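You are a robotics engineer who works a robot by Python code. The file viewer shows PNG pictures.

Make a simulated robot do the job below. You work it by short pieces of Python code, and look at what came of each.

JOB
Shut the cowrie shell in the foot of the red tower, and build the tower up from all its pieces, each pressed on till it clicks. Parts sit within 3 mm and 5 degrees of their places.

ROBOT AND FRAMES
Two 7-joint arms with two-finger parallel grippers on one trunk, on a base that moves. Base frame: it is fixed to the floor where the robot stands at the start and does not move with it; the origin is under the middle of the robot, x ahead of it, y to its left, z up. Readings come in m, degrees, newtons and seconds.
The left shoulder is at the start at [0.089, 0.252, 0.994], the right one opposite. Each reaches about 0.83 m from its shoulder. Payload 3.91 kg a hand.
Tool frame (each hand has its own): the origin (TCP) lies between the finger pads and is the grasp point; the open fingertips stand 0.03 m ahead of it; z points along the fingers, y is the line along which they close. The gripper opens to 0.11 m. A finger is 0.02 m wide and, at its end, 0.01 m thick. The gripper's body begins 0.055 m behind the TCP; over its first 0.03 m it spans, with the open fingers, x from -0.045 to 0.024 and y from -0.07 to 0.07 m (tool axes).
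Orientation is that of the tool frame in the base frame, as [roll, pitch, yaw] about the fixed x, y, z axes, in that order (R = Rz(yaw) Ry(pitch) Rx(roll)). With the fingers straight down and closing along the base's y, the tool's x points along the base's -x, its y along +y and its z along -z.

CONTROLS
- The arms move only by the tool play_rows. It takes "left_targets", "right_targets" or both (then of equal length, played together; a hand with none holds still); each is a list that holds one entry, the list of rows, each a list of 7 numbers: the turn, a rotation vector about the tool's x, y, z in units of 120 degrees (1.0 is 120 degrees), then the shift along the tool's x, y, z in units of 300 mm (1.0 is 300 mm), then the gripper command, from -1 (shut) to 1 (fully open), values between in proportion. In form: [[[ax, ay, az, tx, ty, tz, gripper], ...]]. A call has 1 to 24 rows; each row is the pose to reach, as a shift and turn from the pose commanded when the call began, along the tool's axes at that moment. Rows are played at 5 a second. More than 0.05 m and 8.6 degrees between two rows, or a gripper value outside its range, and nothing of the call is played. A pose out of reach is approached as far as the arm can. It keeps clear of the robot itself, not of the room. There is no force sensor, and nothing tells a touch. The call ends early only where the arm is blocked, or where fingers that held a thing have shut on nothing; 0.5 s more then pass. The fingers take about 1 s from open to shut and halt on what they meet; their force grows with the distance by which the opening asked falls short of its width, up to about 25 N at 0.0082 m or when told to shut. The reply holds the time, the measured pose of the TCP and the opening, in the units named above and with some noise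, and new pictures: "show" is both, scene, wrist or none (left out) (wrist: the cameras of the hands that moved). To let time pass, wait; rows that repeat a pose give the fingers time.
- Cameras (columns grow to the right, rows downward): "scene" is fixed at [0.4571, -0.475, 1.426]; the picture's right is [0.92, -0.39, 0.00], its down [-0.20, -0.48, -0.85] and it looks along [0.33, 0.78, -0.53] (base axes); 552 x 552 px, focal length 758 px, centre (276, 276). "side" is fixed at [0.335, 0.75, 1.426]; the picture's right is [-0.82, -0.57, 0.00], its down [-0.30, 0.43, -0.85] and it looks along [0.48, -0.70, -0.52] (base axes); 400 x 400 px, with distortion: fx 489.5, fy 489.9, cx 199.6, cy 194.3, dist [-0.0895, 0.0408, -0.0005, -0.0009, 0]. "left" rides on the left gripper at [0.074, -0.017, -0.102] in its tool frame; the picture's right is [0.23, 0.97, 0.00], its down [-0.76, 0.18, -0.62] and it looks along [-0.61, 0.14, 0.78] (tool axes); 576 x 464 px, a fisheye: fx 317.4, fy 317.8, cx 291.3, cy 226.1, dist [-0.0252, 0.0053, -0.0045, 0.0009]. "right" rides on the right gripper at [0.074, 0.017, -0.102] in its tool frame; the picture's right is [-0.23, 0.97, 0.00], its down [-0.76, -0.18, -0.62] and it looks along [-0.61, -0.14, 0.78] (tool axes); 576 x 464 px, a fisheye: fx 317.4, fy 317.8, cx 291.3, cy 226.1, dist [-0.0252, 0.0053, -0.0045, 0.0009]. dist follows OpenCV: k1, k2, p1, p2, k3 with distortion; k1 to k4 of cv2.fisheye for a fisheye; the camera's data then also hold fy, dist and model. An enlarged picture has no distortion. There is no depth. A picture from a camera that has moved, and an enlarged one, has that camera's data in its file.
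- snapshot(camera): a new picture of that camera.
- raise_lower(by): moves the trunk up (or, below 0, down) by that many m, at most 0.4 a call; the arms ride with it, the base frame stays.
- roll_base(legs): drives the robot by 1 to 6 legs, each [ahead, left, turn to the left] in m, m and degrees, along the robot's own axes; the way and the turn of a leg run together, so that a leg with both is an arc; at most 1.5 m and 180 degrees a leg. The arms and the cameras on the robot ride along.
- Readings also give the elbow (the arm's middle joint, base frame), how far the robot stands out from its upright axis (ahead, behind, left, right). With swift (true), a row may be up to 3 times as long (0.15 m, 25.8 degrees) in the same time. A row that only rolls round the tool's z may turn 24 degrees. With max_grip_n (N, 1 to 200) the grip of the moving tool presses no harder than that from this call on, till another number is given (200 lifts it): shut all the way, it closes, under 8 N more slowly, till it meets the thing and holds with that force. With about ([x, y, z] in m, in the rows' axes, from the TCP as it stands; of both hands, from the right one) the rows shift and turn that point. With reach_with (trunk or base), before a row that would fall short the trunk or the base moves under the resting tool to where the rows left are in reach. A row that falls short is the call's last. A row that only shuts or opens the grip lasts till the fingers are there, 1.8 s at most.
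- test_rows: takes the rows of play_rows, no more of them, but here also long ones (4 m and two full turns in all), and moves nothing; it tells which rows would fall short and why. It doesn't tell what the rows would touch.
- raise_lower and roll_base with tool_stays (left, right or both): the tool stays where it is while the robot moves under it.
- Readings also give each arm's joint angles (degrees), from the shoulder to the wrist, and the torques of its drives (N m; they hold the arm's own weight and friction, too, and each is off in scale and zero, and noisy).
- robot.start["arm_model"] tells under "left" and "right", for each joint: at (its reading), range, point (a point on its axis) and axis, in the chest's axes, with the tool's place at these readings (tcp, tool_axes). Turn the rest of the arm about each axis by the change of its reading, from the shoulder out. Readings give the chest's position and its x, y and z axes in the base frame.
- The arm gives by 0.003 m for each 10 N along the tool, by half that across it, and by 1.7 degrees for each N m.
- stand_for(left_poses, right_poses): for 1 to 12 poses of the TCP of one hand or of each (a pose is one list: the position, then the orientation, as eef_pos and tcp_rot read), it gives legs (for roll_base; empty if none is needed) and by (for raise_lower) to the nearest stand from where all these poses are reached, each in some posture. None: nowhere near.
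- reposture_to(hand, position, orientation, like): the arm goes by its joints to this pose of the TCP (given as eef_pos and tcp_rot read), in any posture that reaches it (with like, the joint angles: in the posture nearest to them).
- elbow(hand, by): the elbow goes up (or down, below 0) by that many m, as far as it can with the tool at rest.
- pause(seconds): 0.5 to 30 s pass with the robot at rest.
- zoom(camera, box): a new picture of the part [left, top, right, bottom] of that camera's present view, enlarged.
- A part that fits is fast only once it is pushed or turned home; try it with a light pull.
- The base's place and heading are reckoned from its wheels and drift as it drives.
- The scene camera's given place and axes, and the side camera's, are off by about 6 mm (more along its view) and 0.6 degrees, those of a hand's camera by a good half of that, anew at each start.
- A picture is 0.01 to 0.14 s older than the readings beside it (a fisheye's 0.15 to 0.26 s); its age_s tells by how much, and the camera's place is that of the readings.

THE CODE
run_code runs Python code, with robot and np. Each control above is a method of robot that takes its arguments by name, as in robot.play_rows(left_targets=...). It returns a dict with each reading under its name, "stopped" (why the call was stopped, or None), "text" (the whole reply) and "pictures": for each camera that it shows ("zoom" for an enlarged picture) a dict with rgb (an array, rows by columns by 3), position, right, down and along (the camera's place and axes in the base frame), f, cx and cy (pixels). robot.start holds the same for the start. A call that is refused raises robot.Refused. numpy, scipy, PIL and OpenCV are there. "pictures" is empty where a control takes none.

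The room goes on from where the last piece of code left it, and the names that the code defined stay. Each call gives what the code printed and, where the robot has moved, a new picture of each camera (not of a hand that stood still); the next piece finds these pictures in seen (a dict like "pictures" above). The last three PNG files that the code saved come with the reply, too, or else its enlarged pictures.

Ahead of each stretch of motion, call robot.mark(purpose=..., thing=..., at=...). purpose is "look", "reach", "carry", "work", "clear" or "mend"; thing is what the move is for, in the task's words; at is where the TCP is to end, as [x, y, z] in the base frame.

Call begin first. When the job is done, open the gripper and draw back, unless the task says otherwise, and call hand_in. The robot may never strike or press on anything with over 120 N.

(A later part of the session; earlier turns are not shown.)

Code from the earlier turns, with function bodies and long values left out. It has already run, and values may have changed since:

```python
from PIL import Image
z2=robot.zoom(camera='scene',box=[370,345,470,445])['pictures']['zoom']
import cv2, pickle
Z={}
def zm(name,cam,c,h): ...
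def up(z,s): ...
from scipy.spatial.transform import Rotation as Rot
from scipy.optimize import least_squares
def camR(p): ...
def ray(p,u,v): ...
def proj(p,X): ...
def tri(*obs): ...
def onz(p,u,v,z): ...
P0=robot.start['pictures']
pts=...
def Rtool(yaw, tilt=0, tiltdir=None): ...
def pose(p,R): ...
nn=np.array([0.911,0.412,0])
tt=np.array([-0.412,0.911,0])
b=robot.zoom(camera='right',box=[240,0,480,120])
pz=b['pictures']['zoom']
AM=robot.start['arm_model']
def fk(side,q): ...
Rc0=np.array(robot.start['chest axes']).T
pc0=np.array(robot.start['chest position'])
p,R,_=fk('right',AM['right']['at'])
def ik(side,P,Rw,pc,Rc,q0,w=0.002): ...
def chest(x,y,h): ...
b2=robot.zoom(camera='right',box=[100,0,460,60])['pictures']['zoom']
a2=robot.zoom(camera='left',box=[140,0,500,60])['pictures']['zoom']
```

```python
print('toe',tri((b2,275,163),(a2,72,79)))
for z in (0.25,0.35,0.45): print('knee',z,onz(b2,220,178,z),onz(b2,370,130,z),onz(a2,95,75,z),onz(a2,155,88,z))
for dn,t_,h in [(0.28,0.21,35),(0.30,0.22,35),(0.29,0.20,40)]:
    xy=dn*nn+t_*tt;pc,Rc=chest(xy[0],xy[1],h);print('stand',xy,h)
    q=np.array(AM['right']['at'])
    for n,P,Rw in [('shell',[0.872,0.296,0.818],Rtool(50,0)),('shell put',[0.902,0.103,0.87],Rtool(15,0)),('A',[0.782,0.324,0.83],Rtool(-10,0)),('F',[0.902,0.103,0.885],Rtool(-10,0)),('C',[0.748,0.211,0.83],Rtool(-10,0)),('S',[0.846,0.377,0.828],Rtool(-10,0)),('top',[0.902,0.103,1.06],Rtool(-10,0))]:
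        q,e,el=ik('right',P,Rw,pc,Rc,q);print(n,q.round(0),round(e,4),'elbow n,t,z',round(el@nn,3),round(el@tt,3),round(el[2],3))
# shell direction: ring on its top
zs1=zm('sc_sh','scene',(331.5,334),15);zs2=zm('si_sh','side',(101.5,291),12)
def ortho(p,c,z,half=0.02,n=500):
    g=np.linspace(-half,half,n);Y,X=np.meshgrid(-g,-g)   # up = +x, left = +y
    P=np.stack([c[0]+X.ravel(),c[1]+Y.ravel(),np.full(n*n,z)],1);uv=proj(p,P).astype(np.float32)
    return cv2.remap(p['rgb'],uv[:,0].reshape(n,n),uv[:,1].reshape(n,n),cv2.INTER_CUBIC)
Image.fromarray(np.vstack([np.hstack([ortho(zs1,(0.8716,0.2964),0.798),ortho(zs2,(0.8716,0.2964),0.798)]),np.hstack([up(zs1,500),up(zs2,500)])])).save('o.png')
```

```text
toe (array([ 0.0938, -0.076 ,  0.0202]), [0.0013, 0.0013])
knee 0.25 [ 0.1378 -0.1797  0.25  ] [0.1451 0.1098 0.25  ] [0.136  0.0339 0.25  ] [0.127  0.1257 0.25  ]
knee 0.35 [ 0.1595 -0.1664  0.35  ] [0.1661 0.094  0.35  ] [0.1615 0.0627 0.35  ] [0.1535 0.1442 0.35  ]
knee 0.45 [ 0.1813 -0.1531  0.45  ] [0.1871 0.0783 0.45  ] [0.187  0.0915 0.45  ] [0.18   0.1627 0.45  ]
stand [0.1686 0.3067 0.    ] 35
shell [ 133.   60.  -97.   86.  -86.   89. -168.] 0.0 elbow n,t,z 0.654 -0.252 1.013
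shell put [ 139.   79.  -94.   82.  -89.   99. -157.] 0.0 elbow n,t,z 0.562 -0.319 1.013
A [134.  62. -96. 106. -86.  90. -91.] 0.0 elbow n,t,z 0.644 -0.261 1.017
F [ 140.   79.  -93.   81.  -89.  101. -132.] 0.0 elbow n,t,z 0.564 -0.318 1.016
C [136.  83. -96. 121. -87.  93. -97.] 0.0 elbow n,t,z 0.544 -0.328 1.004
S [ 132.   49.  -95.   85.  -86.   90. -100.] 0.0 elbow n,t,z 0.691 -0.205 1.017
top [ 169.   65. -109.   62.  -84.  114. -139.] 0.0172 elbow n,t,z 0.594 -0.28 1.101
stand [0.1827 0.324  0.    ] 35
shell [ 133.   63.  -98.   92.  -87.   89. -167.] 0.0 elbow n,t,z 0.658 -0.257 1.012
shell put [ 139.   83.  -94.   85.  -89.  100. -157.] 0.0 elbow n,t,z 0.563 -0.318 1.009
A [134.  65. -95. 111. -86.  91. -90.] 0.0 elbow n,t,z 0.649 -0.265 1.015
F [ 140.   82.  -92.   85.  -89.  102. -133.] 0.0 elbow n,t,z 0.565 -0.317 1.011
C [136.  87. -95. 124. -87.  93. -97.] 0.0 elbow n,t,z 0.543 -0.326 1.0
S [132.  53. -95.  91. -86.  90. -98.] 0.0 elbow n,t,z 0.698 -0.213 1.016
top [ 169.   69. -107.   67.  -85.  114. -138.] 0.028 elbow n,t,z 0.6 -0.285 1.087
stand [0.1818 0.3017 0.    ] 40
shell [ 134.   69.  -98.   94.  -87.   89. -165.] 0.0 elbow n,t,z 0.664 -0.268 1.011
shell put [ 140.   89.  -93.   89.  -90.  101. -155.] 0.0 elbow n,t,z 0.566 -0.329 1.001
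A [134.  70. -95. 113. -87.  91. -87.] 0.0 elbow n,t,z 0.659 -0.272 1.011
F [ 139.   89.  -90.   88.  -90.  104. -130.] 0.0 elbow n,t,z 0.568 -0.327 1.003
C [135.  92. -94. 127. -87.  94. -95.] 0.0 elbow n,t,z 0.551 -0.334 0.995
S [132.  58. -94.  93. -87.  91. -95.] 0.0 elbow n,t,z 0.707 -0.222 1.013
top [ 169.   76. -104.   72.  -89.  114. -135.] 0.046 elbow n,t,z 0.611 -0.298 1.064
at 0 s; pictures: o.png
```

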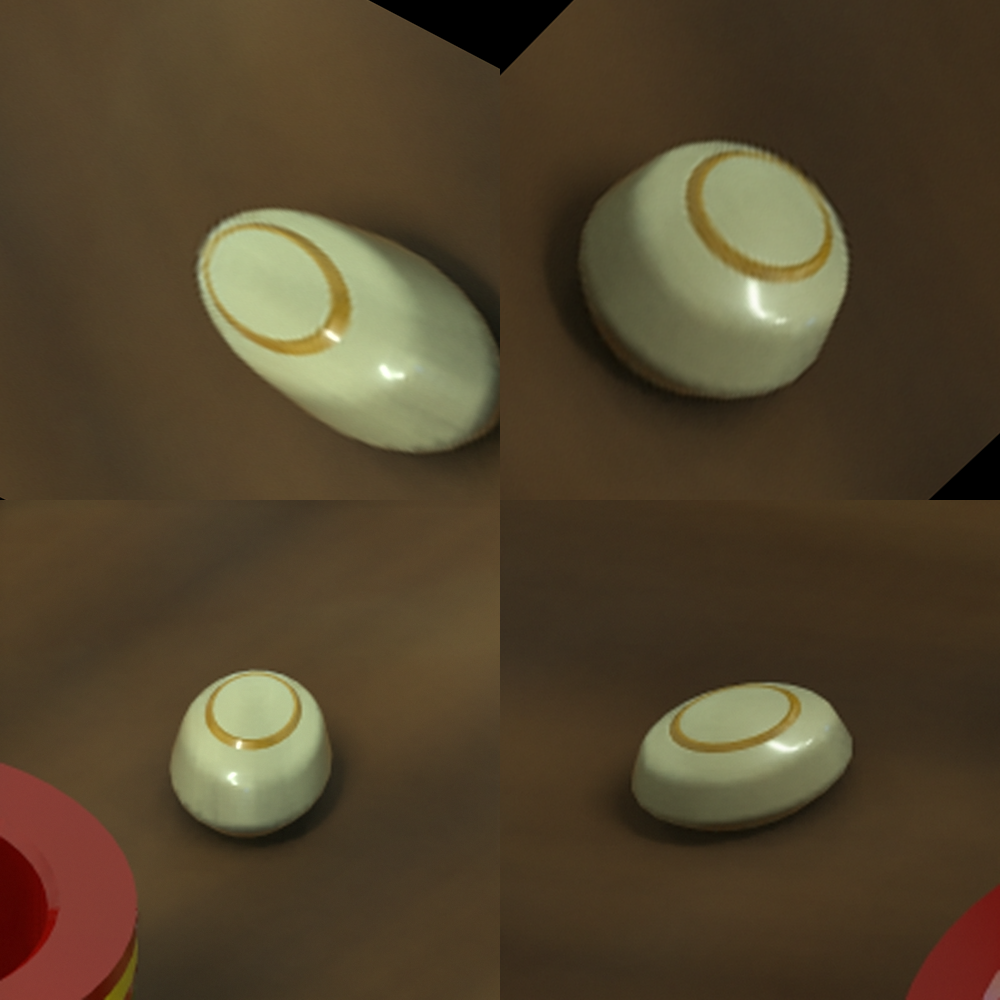

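```python
from scipy import ndimage as ndi
from scipy.spatial import cKDTree
def yellow_pts(p,up_=2):
    im=cv2.resize(p['rgb'],None,fx=up_,fy=up_,interpolation=cv2.INTER_CUBIC).astype(np.float32)
    im=cv2.GaussianBlur(im,(0,0),1.0);r,g,b_=im[...,0],im[...,1],im[...,2]
    y=np.minimum(r,g)-b_
    core=(y>0.58*g)&(g>0.62*r)&(g<1.1*r)&(g>35)
    core=cv2.morphologyEx(core.astype(np.uint8),cv2.MORPH_OPEN,np.ones((5,5),np.uint8))
    loc=cv2.dilate(y*core,np.ones((11,11),np.uint8))
    m=((y>0.55*loc)&(loc>0)).astype(np.uint8)
    cs,_=cv2.findContours(m,cv2.RETR_LIST,cv2.CHAIN_APPROX_NONE)
    cs=[c[:,0] for c in cs if len(c)>60]
    if not cs: return np.zeros((0,2))
    pts=(np.vstack(cs)+0.5)/up_-0.5
    h,w=p['rgb'].shape[:2]
    return pts[(pts[:,0]>2)&(pts[:,1]>2)&(pts[:,0]<w-3)&(pts[:,1]<h-3)][::3]
def circ(c,r,dz=0,a0=0,a1=360,n=180,ax=None):
    a=np.radians(np.linspace(a0,a1,n));L=np.stack([r*np.cos(a),r*np.sin(a),np.full(n,dz)],1)
    if ax is not None: L=Rot.from_rotvec([ax[0],ax[1],0]).apply(L)
    return np.array(c)+L
def az(p,c): d=p['position']-np.array(c);return np.degrees(np.arctan2(d[1],d[0]))
def curve_d(pts,cv):
    _,i=cKDTree(cv).query(pts);i=np.clip(i,1,len(cv)-2);t=cv[i+1]-cv[i-1];t/=np.linalg.norm(t,axis=1)[:,None]
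    d=pts-cv[i];return d[:,0]*t[:,1]-d[:,1]*t[:,0],np.linalg.norm(d,axis=1),i
def draw(p,curves,pts=None,s=2):
    im=cv2.resize(p['rgb'],None,fx=s,fy=s,interpolation=cv2.INTER_CUBIC).copy()
    for C in curves:
        for u,v in (proj(p,C)+0.5)*s-0.5:
            if abs(u)<5000 and abs(v)<5000: cv2.circle(im,(int(round(u)),int(round(v))),1,(0,255,255),-1)
    if pts is not None:
        for u,v in (pts+0.5)*s-0.5: im[int(round(v)),int(round(u))]=(255,0,255)
    return im
C0={'A':[0.7819,0.3236,0.8285],'B':[0.8072,0.2477,0.8279],'C':[0.748,0.211,0.8282],'F':[0.902,0.1033,0.8521]}
# per-view heights of band edges, from the near generator, in each view's own centre estimate
cen={'A':(Z['sc_A'],274,218,240),'B':(Z['sc_B'],273,215,221),'C':(Z['sc_C'],274,210,199),'F':(z2,331,167,282)}
for k,(p,u,v,w) in cen.items():
    c=onz(p,u,v,C0[k][2]);dist=(c-p['position'])@p['along'];r=w/2/p['f']*dist
    a=np.radians(az(p,c));dz=np.arange(0.004,-0.05,-0.0005)
    P=c+np.stack([np.full(len(dz),r*np.cos(a)),np.full(len(dz),r*np.sin(a)),dz],1);uv=proj(p,P)
    col=np.stack([ndi.map_coordinates(p['rgb'][...,j].astype(float),[uv[:,1],uv[:,0]],order=1) for j in range(3)],1)
    y=(np.minimum(col[:,0],col[:,1])-col[:,2])>35
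    print(k,c,round(r,4),dz[1:][y[1:]!=y[:-1]])
Image.fromarray(np.hstack([draw(Z['sc_A'],[],yellow_pts(Z['sc_A']),1)[:400,:],draw(Z['si_A'],[],yellow_pts(Z['si_A']),1)])).save('o.png')
```

```text
A [0.7794 0.3218 0.8285] 0.0276 [-0.003  -0.007  -0.0295 -0.033 ]
B [0.8048 0.2459 0.8279] 0.0242 [-0.002  -0.0055 -0.028  -0.0315]
C [0.7455 0.2094 0.8282] 0.0207 [-0.0025 -0.0065 -0.0285 -0.032 ]
F [0.9008 0.1026 0.8521] 0.0304 [-0.0025 -0.0065 -0.0255 -0.0295]
at 0 s; pictures: o.png
```

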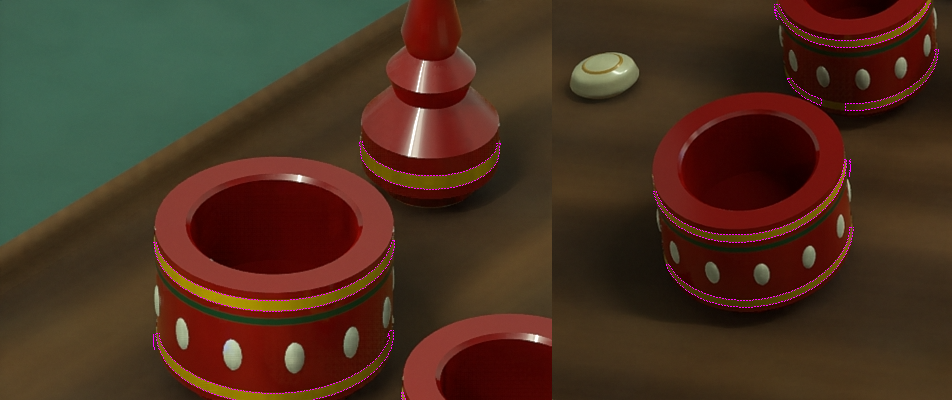

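```python
def corr(p,d):
    q=dict(p);Rr=Rot.from_rotvec(d[3:6]);q['position']=np.array(p['position'])+d[:3]
    for k in('right','down','along'): q[k]=Rr.apply(p[k])
    return q
Z['sc_F2']=z2
views={'A':['sc_A','si_A'],'B':['sc_B','si_B'],'C':['sc_C','si_B'],'F':['sc_F2','si_F'],'S':['sc_S','si_S']}
YP={k:yellow_pts(Z[k]) for v in views.values() for k in v}
RR={'A':0.0276,'B':0.0242,'C':0.0207,'F':0.031,'S':0.0172}
BZ={'A':[-.0025,-.0063,-.0287,-.0322],'B':[-.0025,-.0063,-.0287,-.0322],'C':[-.0025,-.0063,-.0287,-.0322],'F':[-.0025,-.0063,-.0257,-.0293],'S':[-0.0585,-0.0622]}
C0['S']=[0.8456,0.3772,0.8602]
def assign(p,pts,c,r,bz,thr,span=72,ax=None):
    a=az(p,c);D=[]
    for dz in bz:
        s_,d,i=curve_d(pts,proj(p,circ(c,r,dz,a-span,a+span,200,ax)));d[(i<=1)|(i>=198)]=1e3;D.append(d)
    D=np.array(D);j=D.argmin(0);ok=D.min(0)<thr
    return [pts[ok&(j==n)] for n in range(len(bz))]
def bres(p,groups,c,r,bz,ax=None):
    a=az(p,c);return np.concatenate([curve_d(g,proj(p,circ(c,r,dz,a-88,a+88,240,ax)))[0] for g,dz in zip(groups,bz) if len(g)])
G={}
pk={'A':'A','B':'B','C':'C','F':'F','S':'Stip'}
for k,vs in views.items():
    for vi,v in enumerate(vs):
        p=Z[v];c=onz(*pts[pk[k]][vi],C0[k][2]);r=RR[k];bz=list(BZ[k])
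        for thr in (9,5,3):
            g=assign(p,YP[v],c,r,bz,thr)
            o=least_squares(lambda x:bres(p,g,[x[0],x[1],c[2]],r,bz),c[:2],loss='soft_l1',x_scale=1e-3,diff_step=1e-5);c=np.r_[o.x,c[2]]
        G[k,v]=g;print(k,v,c,[len(x) for x in g],np.std(o.fun).round(2))
keys=list(views)
def unpack(x):
    return x[:6],x[6:12],{k:x[12+4*i:16+4*i] for i,k in enumerate(keys)},x[32:]
def bzof(k,e):
    w,hc,hf,hs=e
    if k=='S': return [-hs,-hs-w]
    h=hf if k=='F' else hc
    return [-.0025,-.0025-w,-.0025-h,-.0025-h-w]
def F(x):
    d1,d2,pc,e=unpack(x);res=[]
    for k,vs in views.items():
        for v,d in zip(vs,(d1,d2)): res.append(bres(corr(Z[v],d),G[k,v],pc[k][:3],pc[k][3],bzof(k,e))*0.3)
    for o,d in zip(pts['Stip'],(d1,d2)): res.append((proj(corr(o[0],d),pc['S'][:3])[0]-np.array(o[1:]))*0.5)
    res.append(np.r_[d1[:3]/0.004,d1[3:]/0.006,d2[:3]/0.004,d2[3:]/0.006])
    return np.concatenate(res)
x0=np.r_[np.zeros(12),np.concatenate([C0[k]+[RR[k]] for k in keys]),0.0037,0.026,0.023,0.0585]
o=least_squares(F,x0,x_scale=1e-3,loss='soft_l1',jac='3-point');D1,D2,PC,E=unpack(o.x)
print(D1,D2,E,np.std(o.fun)/0.3)
for k in keys: print(k,PC[k])
```

```text
A sc_A [0.7792 0.3214 0.8285] [158, 155, 156, 154] 1.08
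A si_A [0.7843 0.3233 0.8285] [91, 1, 143, 0] 1.8
B sc_B [0.8051 0.2471 0.8279] [146, 143, 144, 130] 1.14
B si_B [0.8111 0.2455 0.8279] [116, 55, 104, 38] 1.4
C sc_C [0.7456 0.2098 0.8282] [132, 129, 131, 129] 1.1
C si_B [0.752  0.2088 0.8282] [94, 86, 86, 84] 1.1
F sc_F2 [0.9017 0.1034 0.8521] [192, 186, 190, 185] 1.39
F si_F [0.9048 0.1006 0.8521] [124, 0, 98, 0] 1.81
S sc_S [0.8425 0.375  0.8602] [90, 90] 0.46
S si_S [0.8497 0.3755 0.8602] [85, 82] 0.45
[ 0.001   0.0001  0.0012  0.0106 -0.0074  0.0032] [-0.001  -0.0001 -0.0012 -0.0225 -0.0095 -0.0133] [0.0029 0.0251 0.0221 0.057 ] 1.0225702815441648
A [0.7751 0.3123 0.8518 0.0269]
B [0.7993 0.2362 0.8535 0.0235]
C [0.7416 0.1999 0.8528 0.02  ]
F [0.8907 0.0924 0.8794 0.0293]
S [0.837  0.3641 0.8844 0.0164]
at 0 s; pictures: none, as the robot has not moved
```

```python
def bz_(k,h,w=0.0037):
    return [-h,-h-w] if k=='S' else [-.0025,-.0025-w,-.0025-h,-.0025-h-w]
HH={'A':0.026,'B':0.026,'C':0.026,'F':0.023,'S':0.0585}
def fitview(p,Y,k,c,free=True,thr0=0.005):
    c=np.array(c,float);r=RR[k];h=HH[k];sc=p['f']/((c-p['position'])@p['along'])
    for it,thr in enumerate((thr0,0.003,0.003,0.0012,0.0008,0.0006)):
        mid=it<3
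        B=lambda h:(np.reshape(bz_(k,h),(-1,2)).mean(1) if mid else bz_(k,h))
        g=assign(p,Y,c,r,B(h),max(thr*sc,1.5))
        fr=free and not mid
        o=least_squares(lambda x:np.r_[bres(p,g,[x[0],x[1],c[2]],x[2],B(x[3])),(x[2]-RR[k])*(1e2 if fr else 1e6),(x[3]-HH[k])*(1e2 if fr and k!='S' else 1e6)],np.r_[c[:2],r,h],x_scale=1e-3,jac='3-point')
        c=np.r_[o.x[:2],c[2]];r,h=o.x[2:]
    return c,r,h,g,np.std(o.fun)
for k,vs in views.items():
    for vi,v in enumerate(vs):
        c,r,h,g,e=fitview(Z[v],YP[v],k,onz(*pts[pk[k]][vi],C0[k][2]));G[k,v]=g;print(k,v,c,round(r,4),round(h,4),[len(x) for x in g],e.round(2))
o=least_squares(F,x0,x_scale=1e-3,loss='soft_l1',jac='3-point');D1,D2,PC,E=unpack(o.x)
print(D1,D2,E,np.std(o.fun)/0.3)
for k in keys: print(k,PC[k])
```

```text
A sc_A [0.7791 0.3213 0.8285] 0.0276 0.026 [157, 155, 156, 154] 1.12
A si_A [0.7863 0.3218 0.8285] 0.0275 0.0259 [133, 130, 133, 128] 0.99
B sc_B [0.805  0.247  0.8279] 0.0242 0.026 [146, 144, 145, 129] 1.18
B si_B [0.8114 0.2457 0.8279] 0.0241 0.0259 [103, 101, 86, 84] 0.94
C sc_C [0.7455 0.2096 0.8282] 0.0207 0.026 [133, 130, 132, 129] 1.14
C si_B [0.7518 0.2092 0.8282] 0.0205 0.0259 [89, 86, 82, 83] 0.96
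F sc_F2 [0.9009 0.1025 0.8521] 0.0301 0.023 [185, 188, 184, 186] 1.15
F si_F [0.905  0.1012 0.8521] 0.03 0.0229 [111, 111, 112, 110] 0.93
S sc_S [0.8425 0.375  0.8602] 0.0172 0.0585 [90, 91] 0.46
S si_S [0.8496 0.3756 0.8602] 0.0171 0.0585 [82, 82] 0.25
[ 0.0016  0.0001 -0.0017  0.0013 -0.0022 -0.0111] [-0.0016 -0.0001  0.0017  0.0034 -0.0055  0.0011] [0.003  0.026  0.023  0.0587] 0.43470057959845737
A [0.7919 0.321  0.8264 0.0277]
B [0.8165 0.2452 0.8265 0.0242]
C [0.7565 0.2085 0.8266 0.0207]
F [0.9109 0.0994 0.8508 0.0301]
S [0.8564 0.3749 0.8579 0.0172]
at 0 s; pictures: none, as the robot has not moved
```

```python
RR['F']=0.0301
def bz_(k,h,w=0.003):
    return [-h,-h-0.0037] if k=='S' else [-.00285,-.00285-w,-.00285-h,-.00285-h-w]
for dn,t_,h in [(0.28,0.23,33),(0.27,0.22,30),(0.29,0.24,28)]:
    xy=dn*nn+t_*tt;pc,Rc=chest(xy[0],xy[1],h);print('stand',xy,h)
    Rz=Rot.from_euler('z',h,degrees=True)
    lw=xy+Rz.apply([0.44,0.305,1.24]);lt=xy+Rz.apply([0.44,0.305,1.04]);print(' left wrist n,t',lw@nn,lw@tt,'in side cam',(lw-P0['side']['position'])@camR(P0['side']),(lt-P0['side']['position'])@camR(P0['side']))
    q=np.array(AM['right']['at'])
    for n,P,Rw in [('shell hi',[0.872,0.296,0.9],Rtool(48,0)),('shell',[0.872,0.296,0.818],Rtool(48,0)),('shell put',[0.902,0.103,0.87],Rtool(5,0)),('A',[0.782,0.324,0.83],Rtool(-10,0)),('F',[0.902,0.103,0.885],Rtool(-5,0)),('C',[0.748,0.211,0.83],Rtool(-5,0)),('S',[0.846,0.377,0.828],Rtool(-5,0)),('top',[0.902,0.103,1.015],Rtool(-5,0))]:
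        q,e,el=ik('right',P,Rw,pc,Rc,q);print(n,q.round(0),round(e,4),'elbow n,t,z',round(el@nn,3),round(el@tt,3),round(el[2],3))
```

```text
stand [0.1603 0.3249 0.    ] 33
 left wrist n,t 0.6688677392166895 0.5976700120347411 in side cam [-0.0632  0.1803  0.0621] [-0.0632  0.3505  0.167 ]
shell hi [ 139.   56.  -94.   81.  -84.   99. -170.] 0.0 elbow n,t,z 0.647 -0.231 1.041
shell [ 132.   58.  -96.   83.  -87.   89. -170.] 0.0 elbow n,t,z 0.645 -0.237 1.011
shell put [ 138.   76.  -94.   77.  -89.   98. -151.] 0.0 elbow n,t,z 0.56 -0.3 1.015
A [133.  61. -95. 104. -86.  91. -94.] 0.0 elbow n,t,z 0.632 -0.249 1.015
F [ 139.   75.  -93.   76.  -89.  100. -141.] 0.0 elbow n,t,z 0.562 -0.299 1.019
C [ 135.   81.  -96.  118.  -87.   93. -105.] 0.0 elbow n,t,z 0.532 -0.314 1.004
S [ 132.   48.  -95.   82.  -86.   90. -108.] 0.0 elbow n,t,z 0.681 -0.193 1.016
top [ 160.   67. -101.   64.  -87.  114. -145.] 0.0 elbow n,t,z 0.583 -0.275 1.079
stand [0.1553 0.3117 0.    ] 30
 left wrist n,t 0.677584425092507 0.5668127033704822 in side cam [-0.0663  0.1635  0.0892] [-0.0663  0.3338  0.1942]
shell hi [ 131.   48.  -82.   75.  -90.  103. -171.] 0.0011 elbow n,t,z 0.647 -0.224 1.022
shell [ 124.   50.  -84.   77.  -92.   94. -171.] 0.0 elbow n,t,z 0.643 -0.231 0.988
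shell put [ 129.   68.  -82.   73.  -92.  101. -150.] 0.0 elbow n,t,z 0.562 -0.303 1.005
A [124.  53. -83.  98. -90.  96. -95.] 0.0 elbow n,t,z 0.63 -0.246 0.99
F [ 130.   68.  -81.   73.  -92.  103. -140.] 0.0 elbow n,t,z 0.564 -0.302 1.01
C [ 124.   73.  -83.  114.  -88.   95. -104.] 0.0 elbow n,t,z 0.536 -0.318 0.994
S [ 126.   40.  -85.   75.  -91.   94. -110.] 0.0 elbow n,t,z 0.675 -0.183 0.996
top [ 153.   60.  -93.   60.  -89.  114. -145.] 0.0 elbow n,t,z 0.582 -0.275 1.079
stand [0.1653 0.3381 0.    ] 28
 left wrist n,t 0.7094355414641776 0.5723670415871225 in side cam [-0.0986  0.1634  0.0895] [-0.0986  0.3336  0.1944]
shell hi [ 131.   49.  -80.   78.  -90.  103. -171.] 0.0017 elbow n,t,z 0.646 -0.223 1.019
shell [ 126.   51.  -87.   80.  -90.   92. -171.] 0.0002 elbow n,t,z 0.642 -0.23 0.995
shell put [ 131.   69.  -85.   74.  -91.   99. -152.] 0.0 elbow n,t,z 0.56 -0.295 1.01
A [127.  55. -86. 101. -89.  94. -95.] 0.0 elbow n,t,z 0.628 -0.244 0.998
F [ 133.   68.  -85.   73.  -91.  101. -142.] 0.0 elbow n,t,z 0.562 -0.293 1.014
C [ 128.   75.  -87.  116.  -88.   94. -106.] 0.0 elbow n,t,z 0.53 -0.31 0.999
S [ 128.   41.  -88.   79.  -89.   93. -109.] 0.0 elbow n,t,z 0.676 -0.185 1.002
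top [ 153.   60.  -93.   61.  -88.  114. -147.] 0.0 elbow n,t,z 0.583 -0.268 1.079
at 0 s; pictures: none, as the robot has not moved
```

```python
robot.mark(purpose='reach',thing='cowrie shell',at=[0.872,0.296,0.818])
r=robot.roll_base(legs=[[0.255,0.266,33.0]]);print(r['text']);S=r
for k,p in r['pictures'].items(): print(k,{a:b for a,b in p.items() if a!='rgb'})
```

```text
clock: 7.3
left_eef_pos: [0.3826, 0.7856, 1.0431]
left_tcp_rot: [179.9, 0.0, -150.3]
left_grip_width: 0.11
left_joint angles: [18.2, 132.9, 38.5, 107.7, 132.6, -89.3, 38.9]
left_joint torques: [10.59, 6.27, 5.44, -3.79, 0.0, 0.06, 0.03]
left_elbow: [0.0741, 0.8119, 1.2162]
right_eef_pos: [0.5567, 0.4559, 1.1446]
right_tcp_rot: [-180.0, 0.0, -150.3]
right_grip_width: 0.1099
right_joint angles: [161.3, 17.7, -75.7, 84.3, -55.7, 115.2, -101.1]
right_joint torques: [14.92, -0.67, 7.28, -3.6, -0.01, 0.08, 0.24]
right_elbow: [0.6188, 0.1945, 1.1877]
trunk travel left (down, up): [-0.253, 0.261]
robot x, y, heading: [0.1522, 0.3044, 29.7]
stands out: [0.49, 0.321, 0.564, 0.398]
chest position: [0.2175, 0.3371, 1.0052]
chest axes: [[0.7026, 0.4001, -0.5884], [-0.4949, 0.869, 0.0], [0.5113, 0.2912, 0.8086]]
stopped in leg 1: the robot was blocked (the scanner: something stands in the base's way); the commanded pose is now the measured one
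scene {'position': array([ 0.4572, -0.475 ,  1.426 ]), 'right': array([ 0.9207, -0.3903,  0.    ]), 'down': array([-0.205 , -0.4837, -0.8509]), 'along': array([ 0.3321,  0.7834, -0.5253]), 'f': 758.3, 'cx': 276.0, 'cy': 276.0, 'age_s': 0.113}
at 7 s; pictures: scene, right, left, side
```

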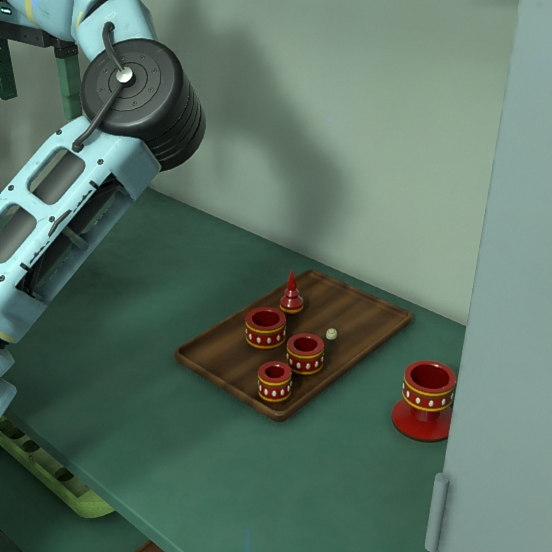

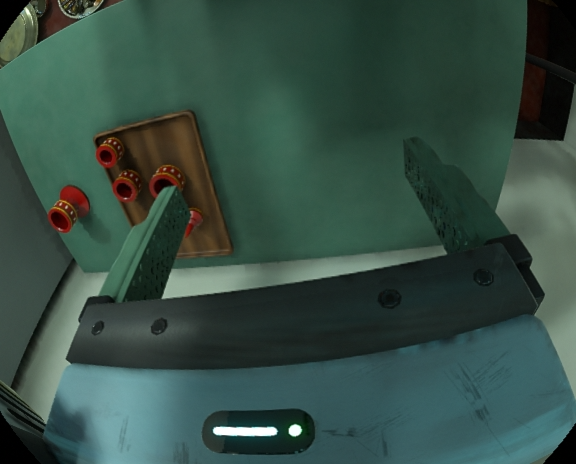

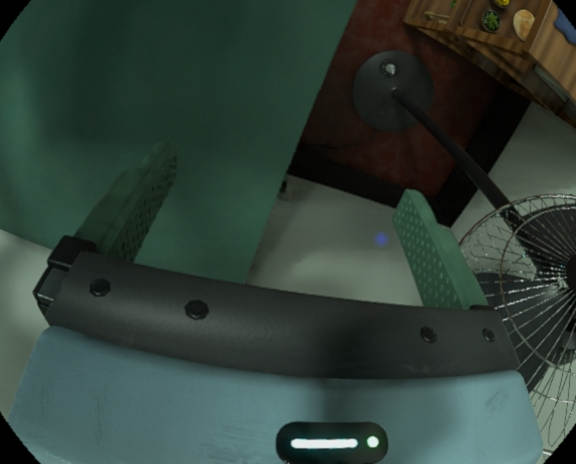

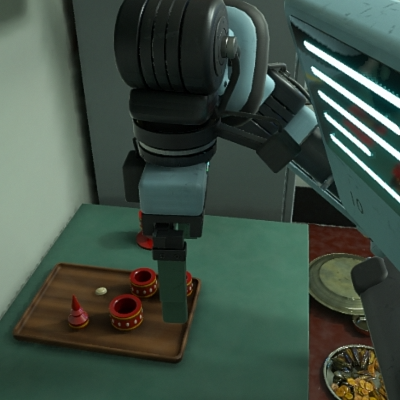

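```python
def meas(S): return np.array(S['right_eef_pos']),Rot.from_euler('xyz',S['right_tcp_rot'],degrees=True)
CP,CR=meas(S);CG=0.11
def zat(name,cam,X,h,d=None):
    base=seen[cam] if cam!='right' else HC
    u,v=proj(base if d is None else corr(base,d),X)[0];H,W=base['rgb'].shape[:2]
    u=float(np.clip(u,h,W-h));v=float(np.clip(v,h,H-h))
    z=zm(name,cam,(u,v),h);z['tcp']=meas(S);z['cmd']=(CP.copy(),CR);z['cam']=cam;return z
HC=seen['right']
zat('h0_ABC','right',[0.775,0.255,0.81],48);zat('h0_F','right',[0.902,0.103,0.82],40)
from scipy.interpolate import PchipInterpolator
def mkrows(path):
    return [[[float(x) for x in np.r_[np.degrees((CR.inv()*R).as_rotvec())/120,CR.inv().apply(p-CP)/0.3,np.clip(g/0.055-1,-1,1)]] for p,R,g in path]]
def plan(wps,step=0.035,astep=7.0,nmin=2,blend=0.02):
    # wps: (pos,Rot,grip); rounded corners, eased start and end
    W=[(CP,CR,CG)]+[(np.array(p,float),R,g) for p,R,g in wps]
    V=np.array([np.r_[p,np.degrees((R*CR.inv()).as_rotvec()),g] for p,R,g in W])
    L=np.r_[0,np.cumsum(np.maximum(np.maximum(np.linalg.norm(np.diff(V[:,:3],axis=0),axis=1),np.linalg.norm(np.diff(V[:,3:6],axis=0),axis=1)*step/astep),1e-5))]
    N=800;s=np.linspace(0,L[-1],N);Dn=np.stack([np.interp(s,L,V[:,j]) for j in range(7)],1)
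    if len(W)>2:
        k=min(int(blend/L[-1]*N),N//3)
        if k>1:
            pad=np.vstack([2*Dn[0]-Dn[k:0:-1],Dn,2*Dn[-1]-Dn[-2:-k-2:-1]]);Dn=ndi.uniform_filter1d(pad,2*k+1,axis=0)[k:-k]
    n=int(np.clip(np.ceil(L[-1]/step*1.35),nmin,24));t=np.linspace(0,1,1001);v=np.sin(np.clip(np.minimum(t,1-t)/0.3,0,1)*np.pi/2);c=np.cumsum(v);c=(c-c[0])/(c[-1]-c[0])
    u=np.interp(np.arange(1,n+1)/n,t,c)*L[-1];Q=np.stack([np.interp(u,s,Dn[:,j]) for j in range(7)],1)
    return [(q[:3],Rot.from_rotvec(np.radians(q[3:6]))*CR,q[6]) for q in Q]
LOG=[]
def play(path,**kw):
    global CP,CR,CG,S,HC
    S=robot.play_rows(right_targets=mkrows(path),show='wrist',**kw)
    CP,CR,CG=np.array(path[-1][0]),path[-1][1],path[-1][2];p,R=meas(S);HC=S['pictures'].get('right',HC)
    print('t',S['clock'],'cmd',CP,'err mm',((p-CP)*1000).round(1),'rot err',np.degrees((R*CR.inv()).as_rotvec()).round(2),'grip',S['right_grip_width'],'\n  q',S['right_joint angles'],'tq',S['right_joint torques'],'elbow n,t',round(np.dot(S['right_elbow'],nn),3),round(np.dot(S['right_elbow'],tt),3),'chest',S['chest position'])
    LOG.append((CP.copy(),CR,{k:v for k,v in S.items() if k!='pictures'}))
    if S['stopped']:
        print('STOPPED',S['stopped']);CP,CR=p,R
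    return S['stopped']
def test(path): print(robot.test_rows(right_targets=mkrows(path))['text'])
for y in (50,45,40):
    print(y);test(plan([([0.872,0.296,0.90],Rtool(y),0.04),([0.872,0.296,0.818],Rtool(y),0.04)]))
```

```text
50
every row is in reach
45
every row is in reach
40
every row is in reach
at 7 s; pictures: scene, side, 034_zoom.png, 035_zoom.png
```

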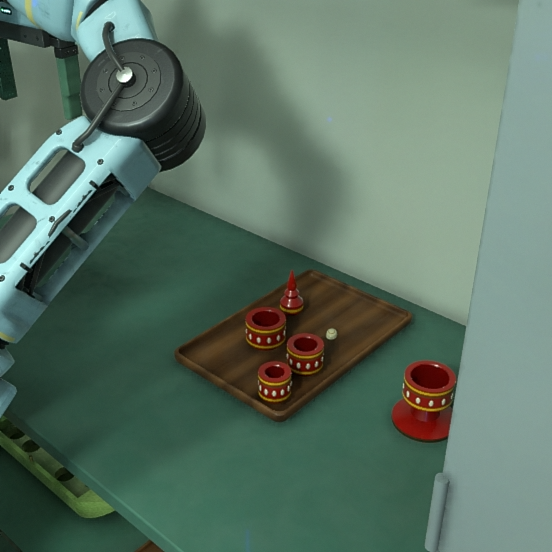

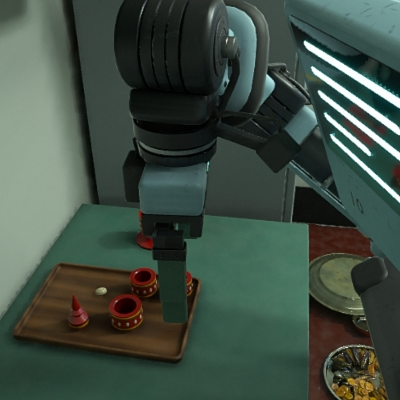

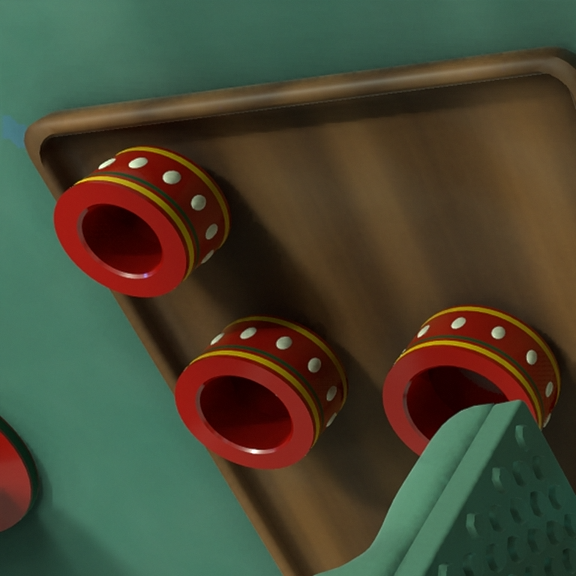

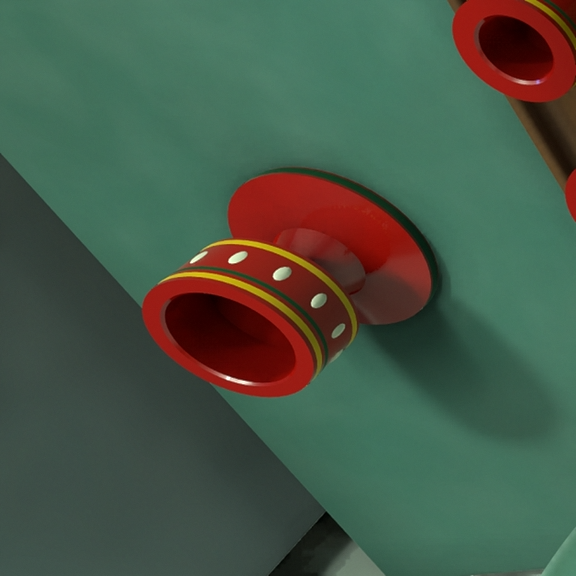

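```python
HO={'C':('h0_ABC',121,241),'B':('h0_ABC',246,415),'F':('h0_F',229,338)}
for k,(v,u,w) in HO.items(): print(k,onz(Z[v],u,w,C0[k][2]),C0[k])
zat('si_f0','side',CP+[0,0,0.01],70)
Image.fromarray(draw(Z['si_f0'],[CP+CR.apply([[x,y,0.03] for x in(-.01,.01) for y in(-.065,-.055,.055,.065)])])).save('o.png')
```

```text
C [0.754  0.1971 0.8282] [0.748, 0.211, 0.8282]
B [0.8148 0.2327 0.8279] [0.8072, 0.2477, 0.8279]
F [0.905  0.0846 0.8521] [0.902, 0.1033, 0.8521]
at 7 s; pictures: o.png
```

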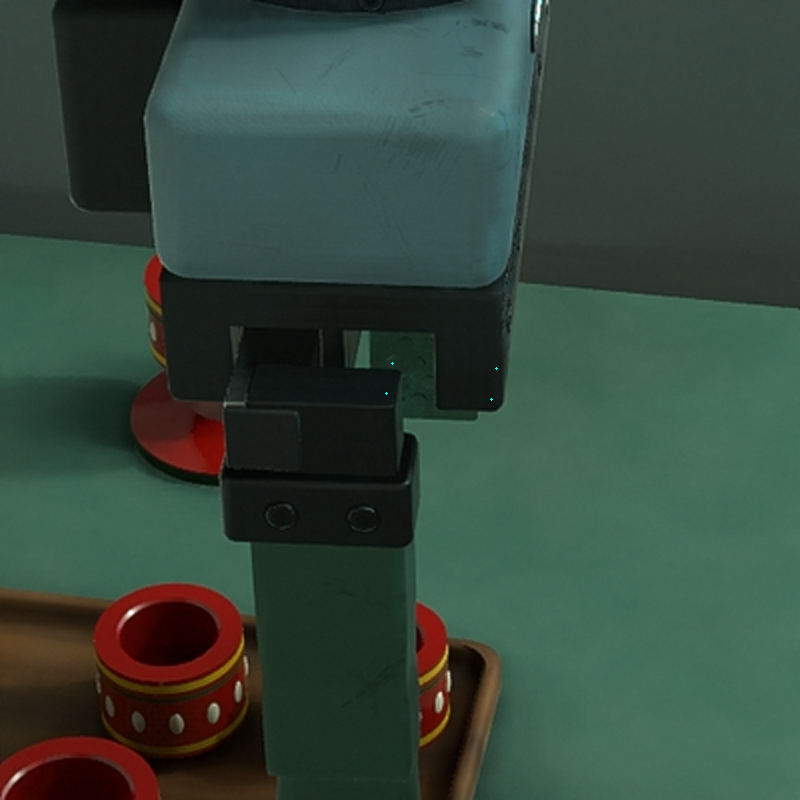

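```python
zat('si_f1','side',CP+CR.apply([0,0.03,0.03]),60)
robot.mark(purpose='reach',thing='cowrie shell',at=[0.879,0.282,0.818])
path=plan([([0.866,0.289,0.925],Rtool(45),0.04),([0.879,0.282,0.868],Rtool(45),0.04)],step=0.042,blend=0.04)
print(len(path));play(path)
```

```text
16
t 11.1 cmd [0.879 0.282 0.868] err mm [ 1.8  0.7 -0.8] rot err [-0.07  0.21 -0.  ] grip 0.0411 
  q [133.1, 47.9, -90.4, 72.8, -86.7, 96.1, -170.4] tq [17.52, -3.21, 9.19, -0.78, -0.02, 0.16, 0.16] elbow n,t 0.639 -0.232 chest [0.2175, 0.3372, 1.005]
at 11 s; pictures: scene, right, side, 041_zoom.png
```

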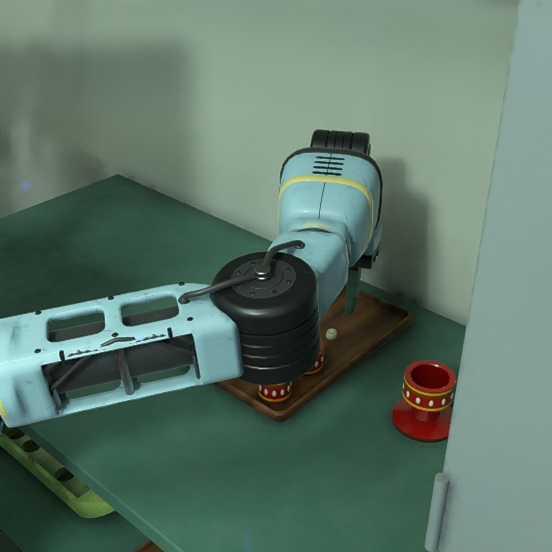

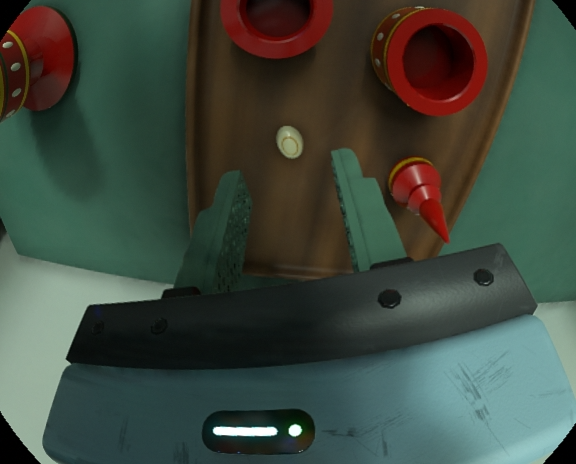

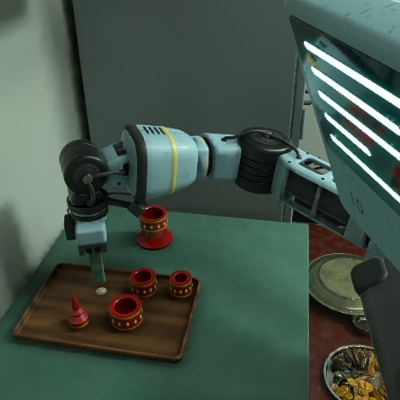

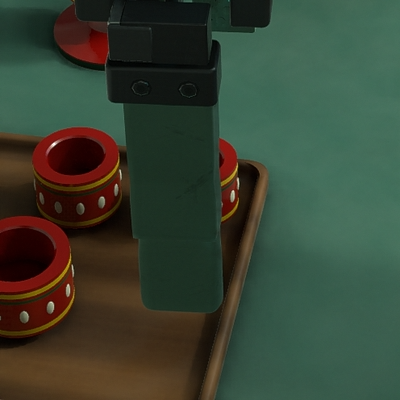

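```python
def zpx(name,cam,c,h):
    z=zm(name,cam,c,h);z['tcp']=meas(S);z['cmd']=(CP.copy(),CR);z['cam']=cam;z['g']=S['right_grip_width'];return z
sn=robot.snapshot(camera='right');print(sn['text']);print({a:b for a,b in sn['pictures']['right'].items() if a!='rgb'})
zpx('h1_sh','right',(290,185),90);zpx('h1_A','right',(430,70),68);zpx('h1_S','right',(420,198),52);zpx('h1_F','right',(62,70),62);zpx('h1_B','right',(278,62),62)
zpx('si_1','side',(99,275),30);zpx('sc_1','scene',(345,305),45)
def sheet(ims,name,cols=2,s=None):
    ims=[np.array(Image.fromarray(i).resize((s,s),Image.LANCZOS)) if s else i for i in ims]
    while len(ims)%cols: ims.append(np.zeros_like(ims[0]))
    Image.fromarray(np.vstack([np.hstack(ims[i:i+cols]) for i in range(0,len(ims),cols)])).save(name)
def tips(z):
    p,R=z['tcp'];g=z['g']/2;return p+R.apply([[x,y,0.03] for x in(-.01,.01) for y in(-g-.01,-g,g,g+.01)])
Image.fromarray(draw(Z['h1_sh'],[tips(Z['h1_sh'])])).save('a.png')
sheet([draw(Z['si_1'],[tips(Z['si_1'])]),draw(Z['sc_1'],[tips(Z['sc_1'])])],'b.png',s=800)
sheet([Z[k]['rgb'] for k in('h1_A','h1_S','h1_F','h1_B')],'c.png')
for k in ('h0_ABC','h1_sh','h1_A','h1_S'):
    p,R=Z[k]['tcp'];print(k,Z[k]['position'],R.inv().apply(Z[k]['position']-p))
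```

```text
taken
{'position': array([0.8165, 0.2432, 0.9702]), 'right': array([-0.53  ,  0.848 ,  0.0028]), 'down': array([0.6651, 0.4137, 0.6217]), 'along': array([ 0.5261,  0.3313, -0.7833]), 'f': 317.4, 'cx': 291.3, 'cy': 226.1, 'fy': 317.8, 'dist': array([-0.0252,  0.0053, -0.0045,  0.0009]), 'model': 'fisheye', 'age_s': 0.231}
h0_ABC [0.4864 0.4354 1.2463] [ 0.0712  0.017  -0.1017]
h1_sh [0.8165 0.2432 0.9702] [ 0.0738  0.0177 -0.1027]
h1_A [0.8165 0.2432 0.9702] [ 0.0738  0.0177 -0.1027]
h1_S [0.8165 0.2432 0.9702] [ 0.0738  0.0177 -0.1027]
at 11 s; pictures: a.png, b.png, c.png
```

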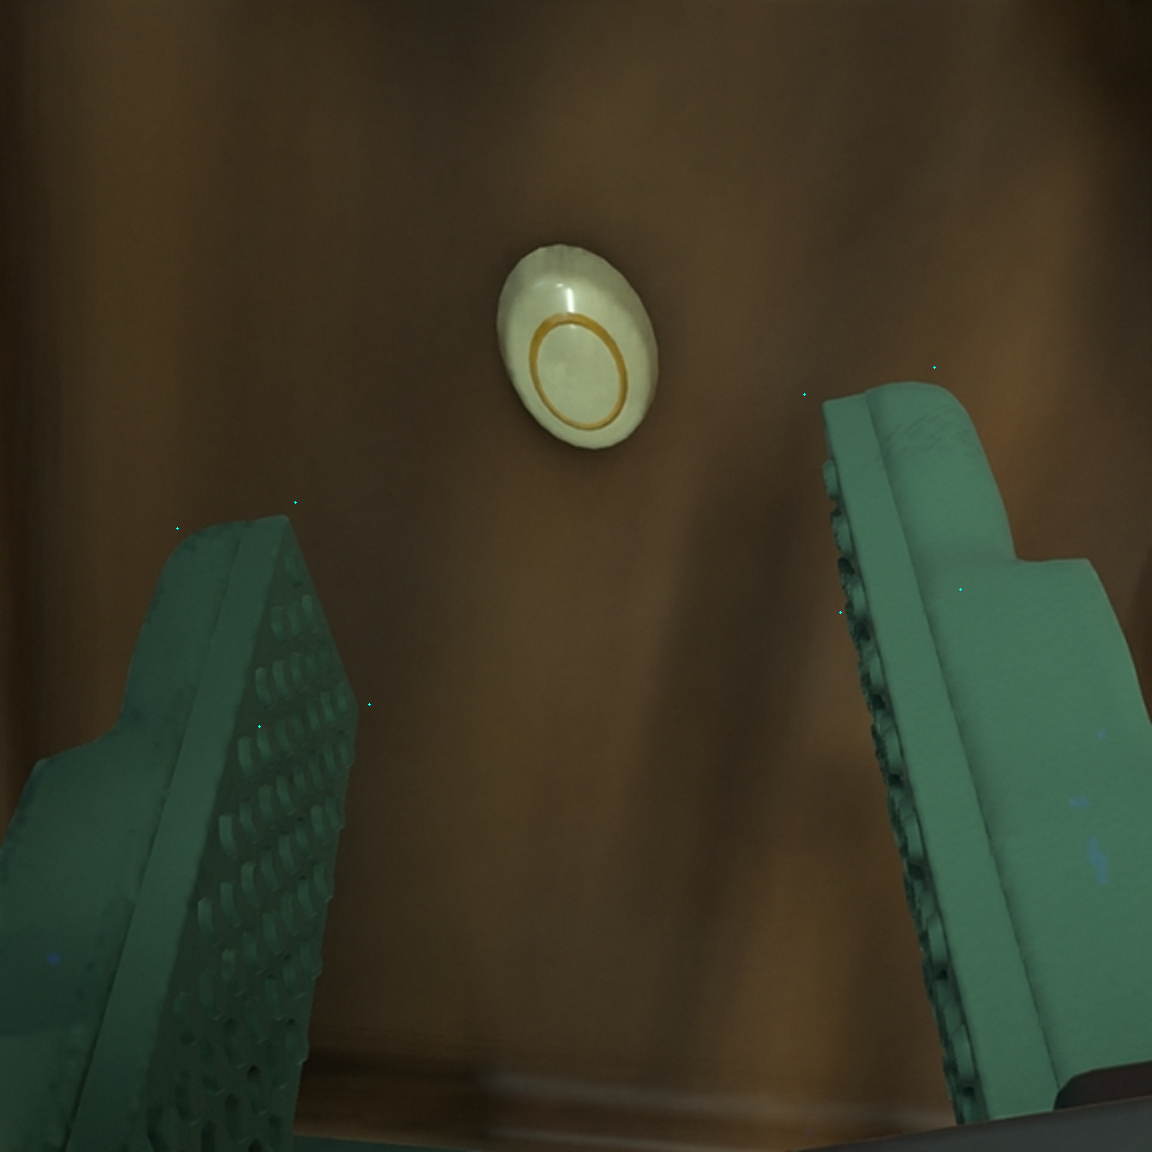

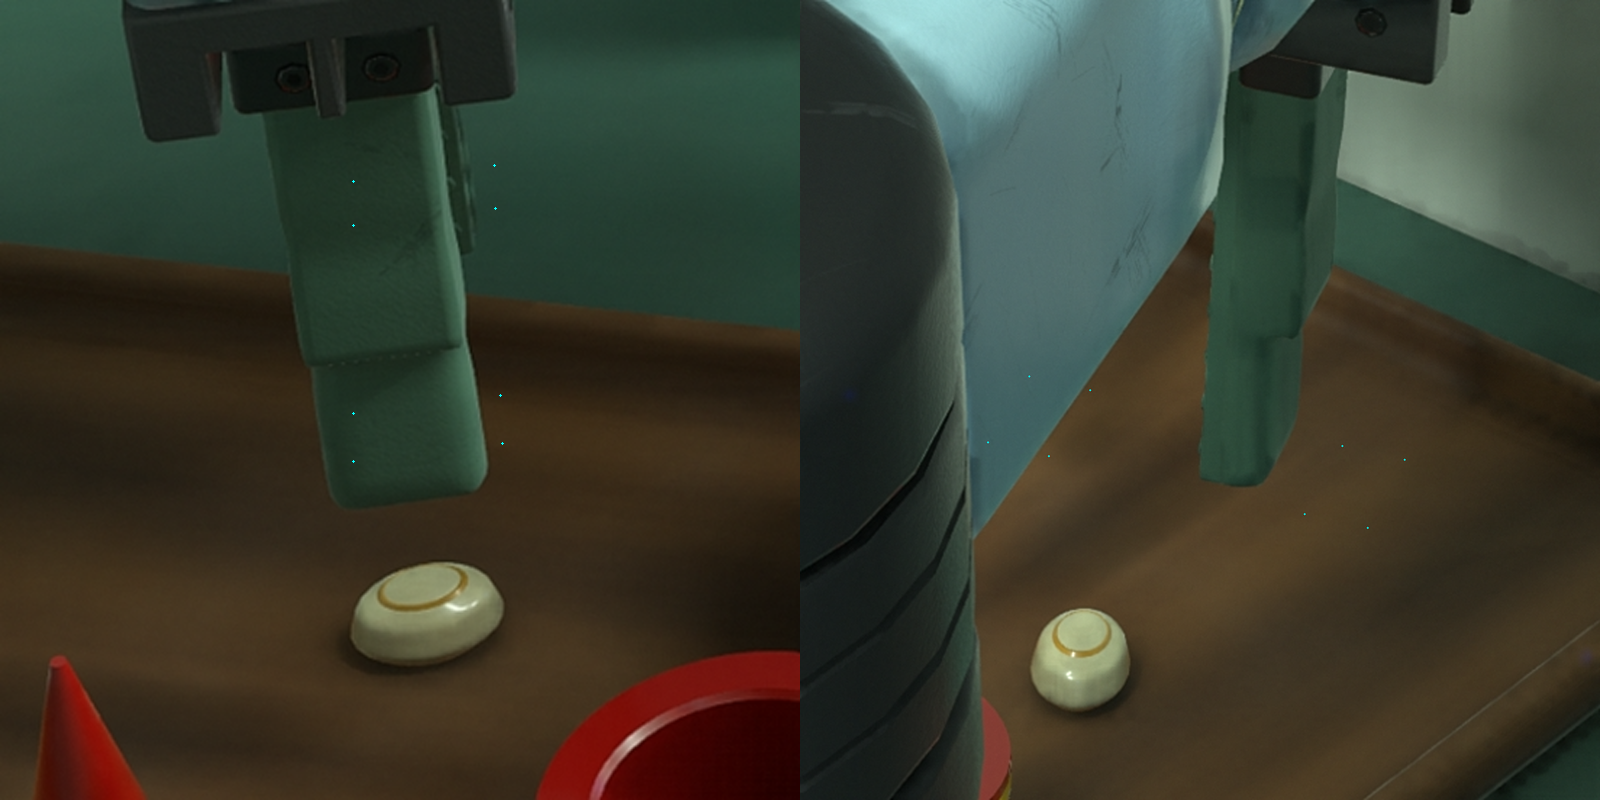

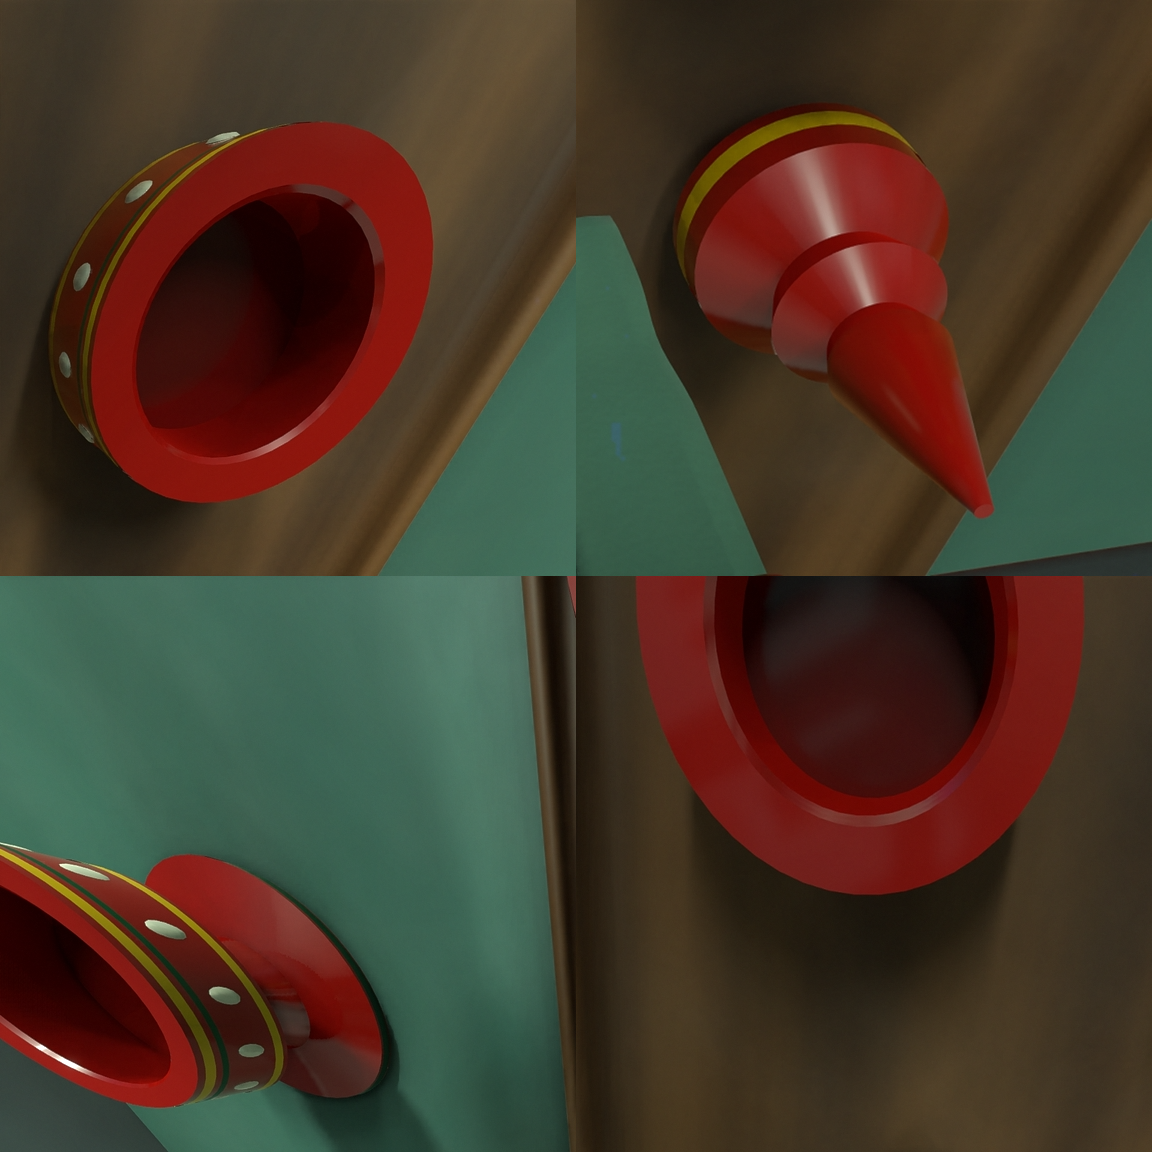

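```python
# nominal hand-camera mount, tool frame
MC=np.array([0.074,0.017,-0.102])
Ms=[Rot.from_euler('xyz',robot.start['right_tcp_rot'],degrees=True).inv()*Rot.from_matrix(camR(P0['right'])),meas(S)[1].inv()*Rot.from_matrix(camR(sn['pictures']['right'])),Z['h0_F']['tcp'][1].inv()*Rot.from_matrix(camR(Z['h0_F']))]
for m in Ms: print(m.as_matrix().T.ravel())
MR=Rot.concatenate(Ms[:2]).mean()
def toolof(z):
    R=Rot.from_matrix(camR(z))*MR.inv();return z['position']-R.apply(MC),R
def hcorr(z,dh,dp=np.zeros(6)):
    p,R=toolof(z);R=Rot.from_rotvec(dp[3:])*R;p=p+dp[:3];q=dict(z)
    q['position']=p+R.apply(MC+dh[:3]);M=(R*Rot.from_rotvec(dh[3:])*MR).as_matrix();q['right'],q['down'],q['along']=M.T;return q
print(toolof(Z['h1_sh'])[0],Z['h1_sh']['tcp'][0],toolof(Z['h0_F'])[0],Z['h0_F']['tcp'][0],toolof(P0['right'])[0])
print(camR(Z['h1_A']),camR(Z['h1_sh']))
def edges(p,C,w=4,sig=0.8,minmag=3):
    im=cv2.GaussianBlur(p['rgb'].astype(np.float32),(0,0),sig);uv=proj(p,C);t=np.gradient(uv,axis=0);t/=np.linalg.norm(t,axis=1)[:,None];n=np.stack([t[:,1],-t[:,0]],1)
    s=np.arange(-w,w+.01,0.25);Q=uv[:,None]+s[None,:,None]*n[:,None]
    col=np.stack([ndi.map_coordinates(im[...,j],[Q[...,1],Q[...,0]],order=3,mode='nearest') for j in range(3)],-1)
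    g=np.linalg.norm(np.gradient(col,axis=1),axis=2)*4;i=g.argmax(1);H,W=im.shape[:2];P=Q[np.arange(len(uv)),i]
    ok=(i>0)&(i<len(s)-1)&(g.max(1)>minmag)&(P[:,0]>3)&(P[:,1]>3)&(P[:,0]<W-4)&(P[:,1]<H-4)
    return P[ok]
def crop(p,c,h=30,s=10):
    M=np.array([[s,0,-(c[0]-h)*s],[0,s,-(c[1]-h)*s]],float);im=cv2.warpAffine(p['rgb'],M,(2*h*s,2*h*s),flags=cv2.INTER_CUBIC)
    im=(255*(im/255.)**0.7).astype(np.uint8);cv2.drawMarker(im,(h*s,h*s),(255,0,255),cv2.MARKER_CROSS,10,1);return im
sheet([crop(P0['right'],(177.5,186.5),10,20),crop(P0['right'],(403.5,139.5),10,20),crop(Z['sc_1'],(400*.69,479*.69),20,10),crop(Z['si_1'],(205,245),50,4),crop(Z['si_1'],(236,126),20,10),crop(Z['si_f1'],(182,300),50,4)],'o.png',3)
```

```text
[-0.2269  0.9739  0.0008 -0.7621 -0.177  -0.6228 -0.6064 -0.142   0.7824]
[-0.2249  0.9744 -0.0018 -0.7606 -0.1767 -0.6247 -0.609  -0.1391  0.7809]
[-0.2281  0.9736  0.0015 -0.7614 -0.1774 -0.6236 -0.6069 -0.1434  0.7818]
[0.8805 0.2836 0.868 ] [0.8808 0.2827 0.8672] [0.5592 0.4569 1.1443] [0.5567 0.4559 1.1446] [ 0.4281 -0.0641  1.1436]
[[-0.53    0.6651  0.5261]
 [ 0.848   0.4137  0.3313]
 [ 0.0028  0.6217 -0.7833]] [[-0.53    0.6651  0.5261]
 [ 0.848   0.4137  0.3313]
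 [ 0.0028  0.6217 -0.7833]]
at 11 s; pictures: o.png
```

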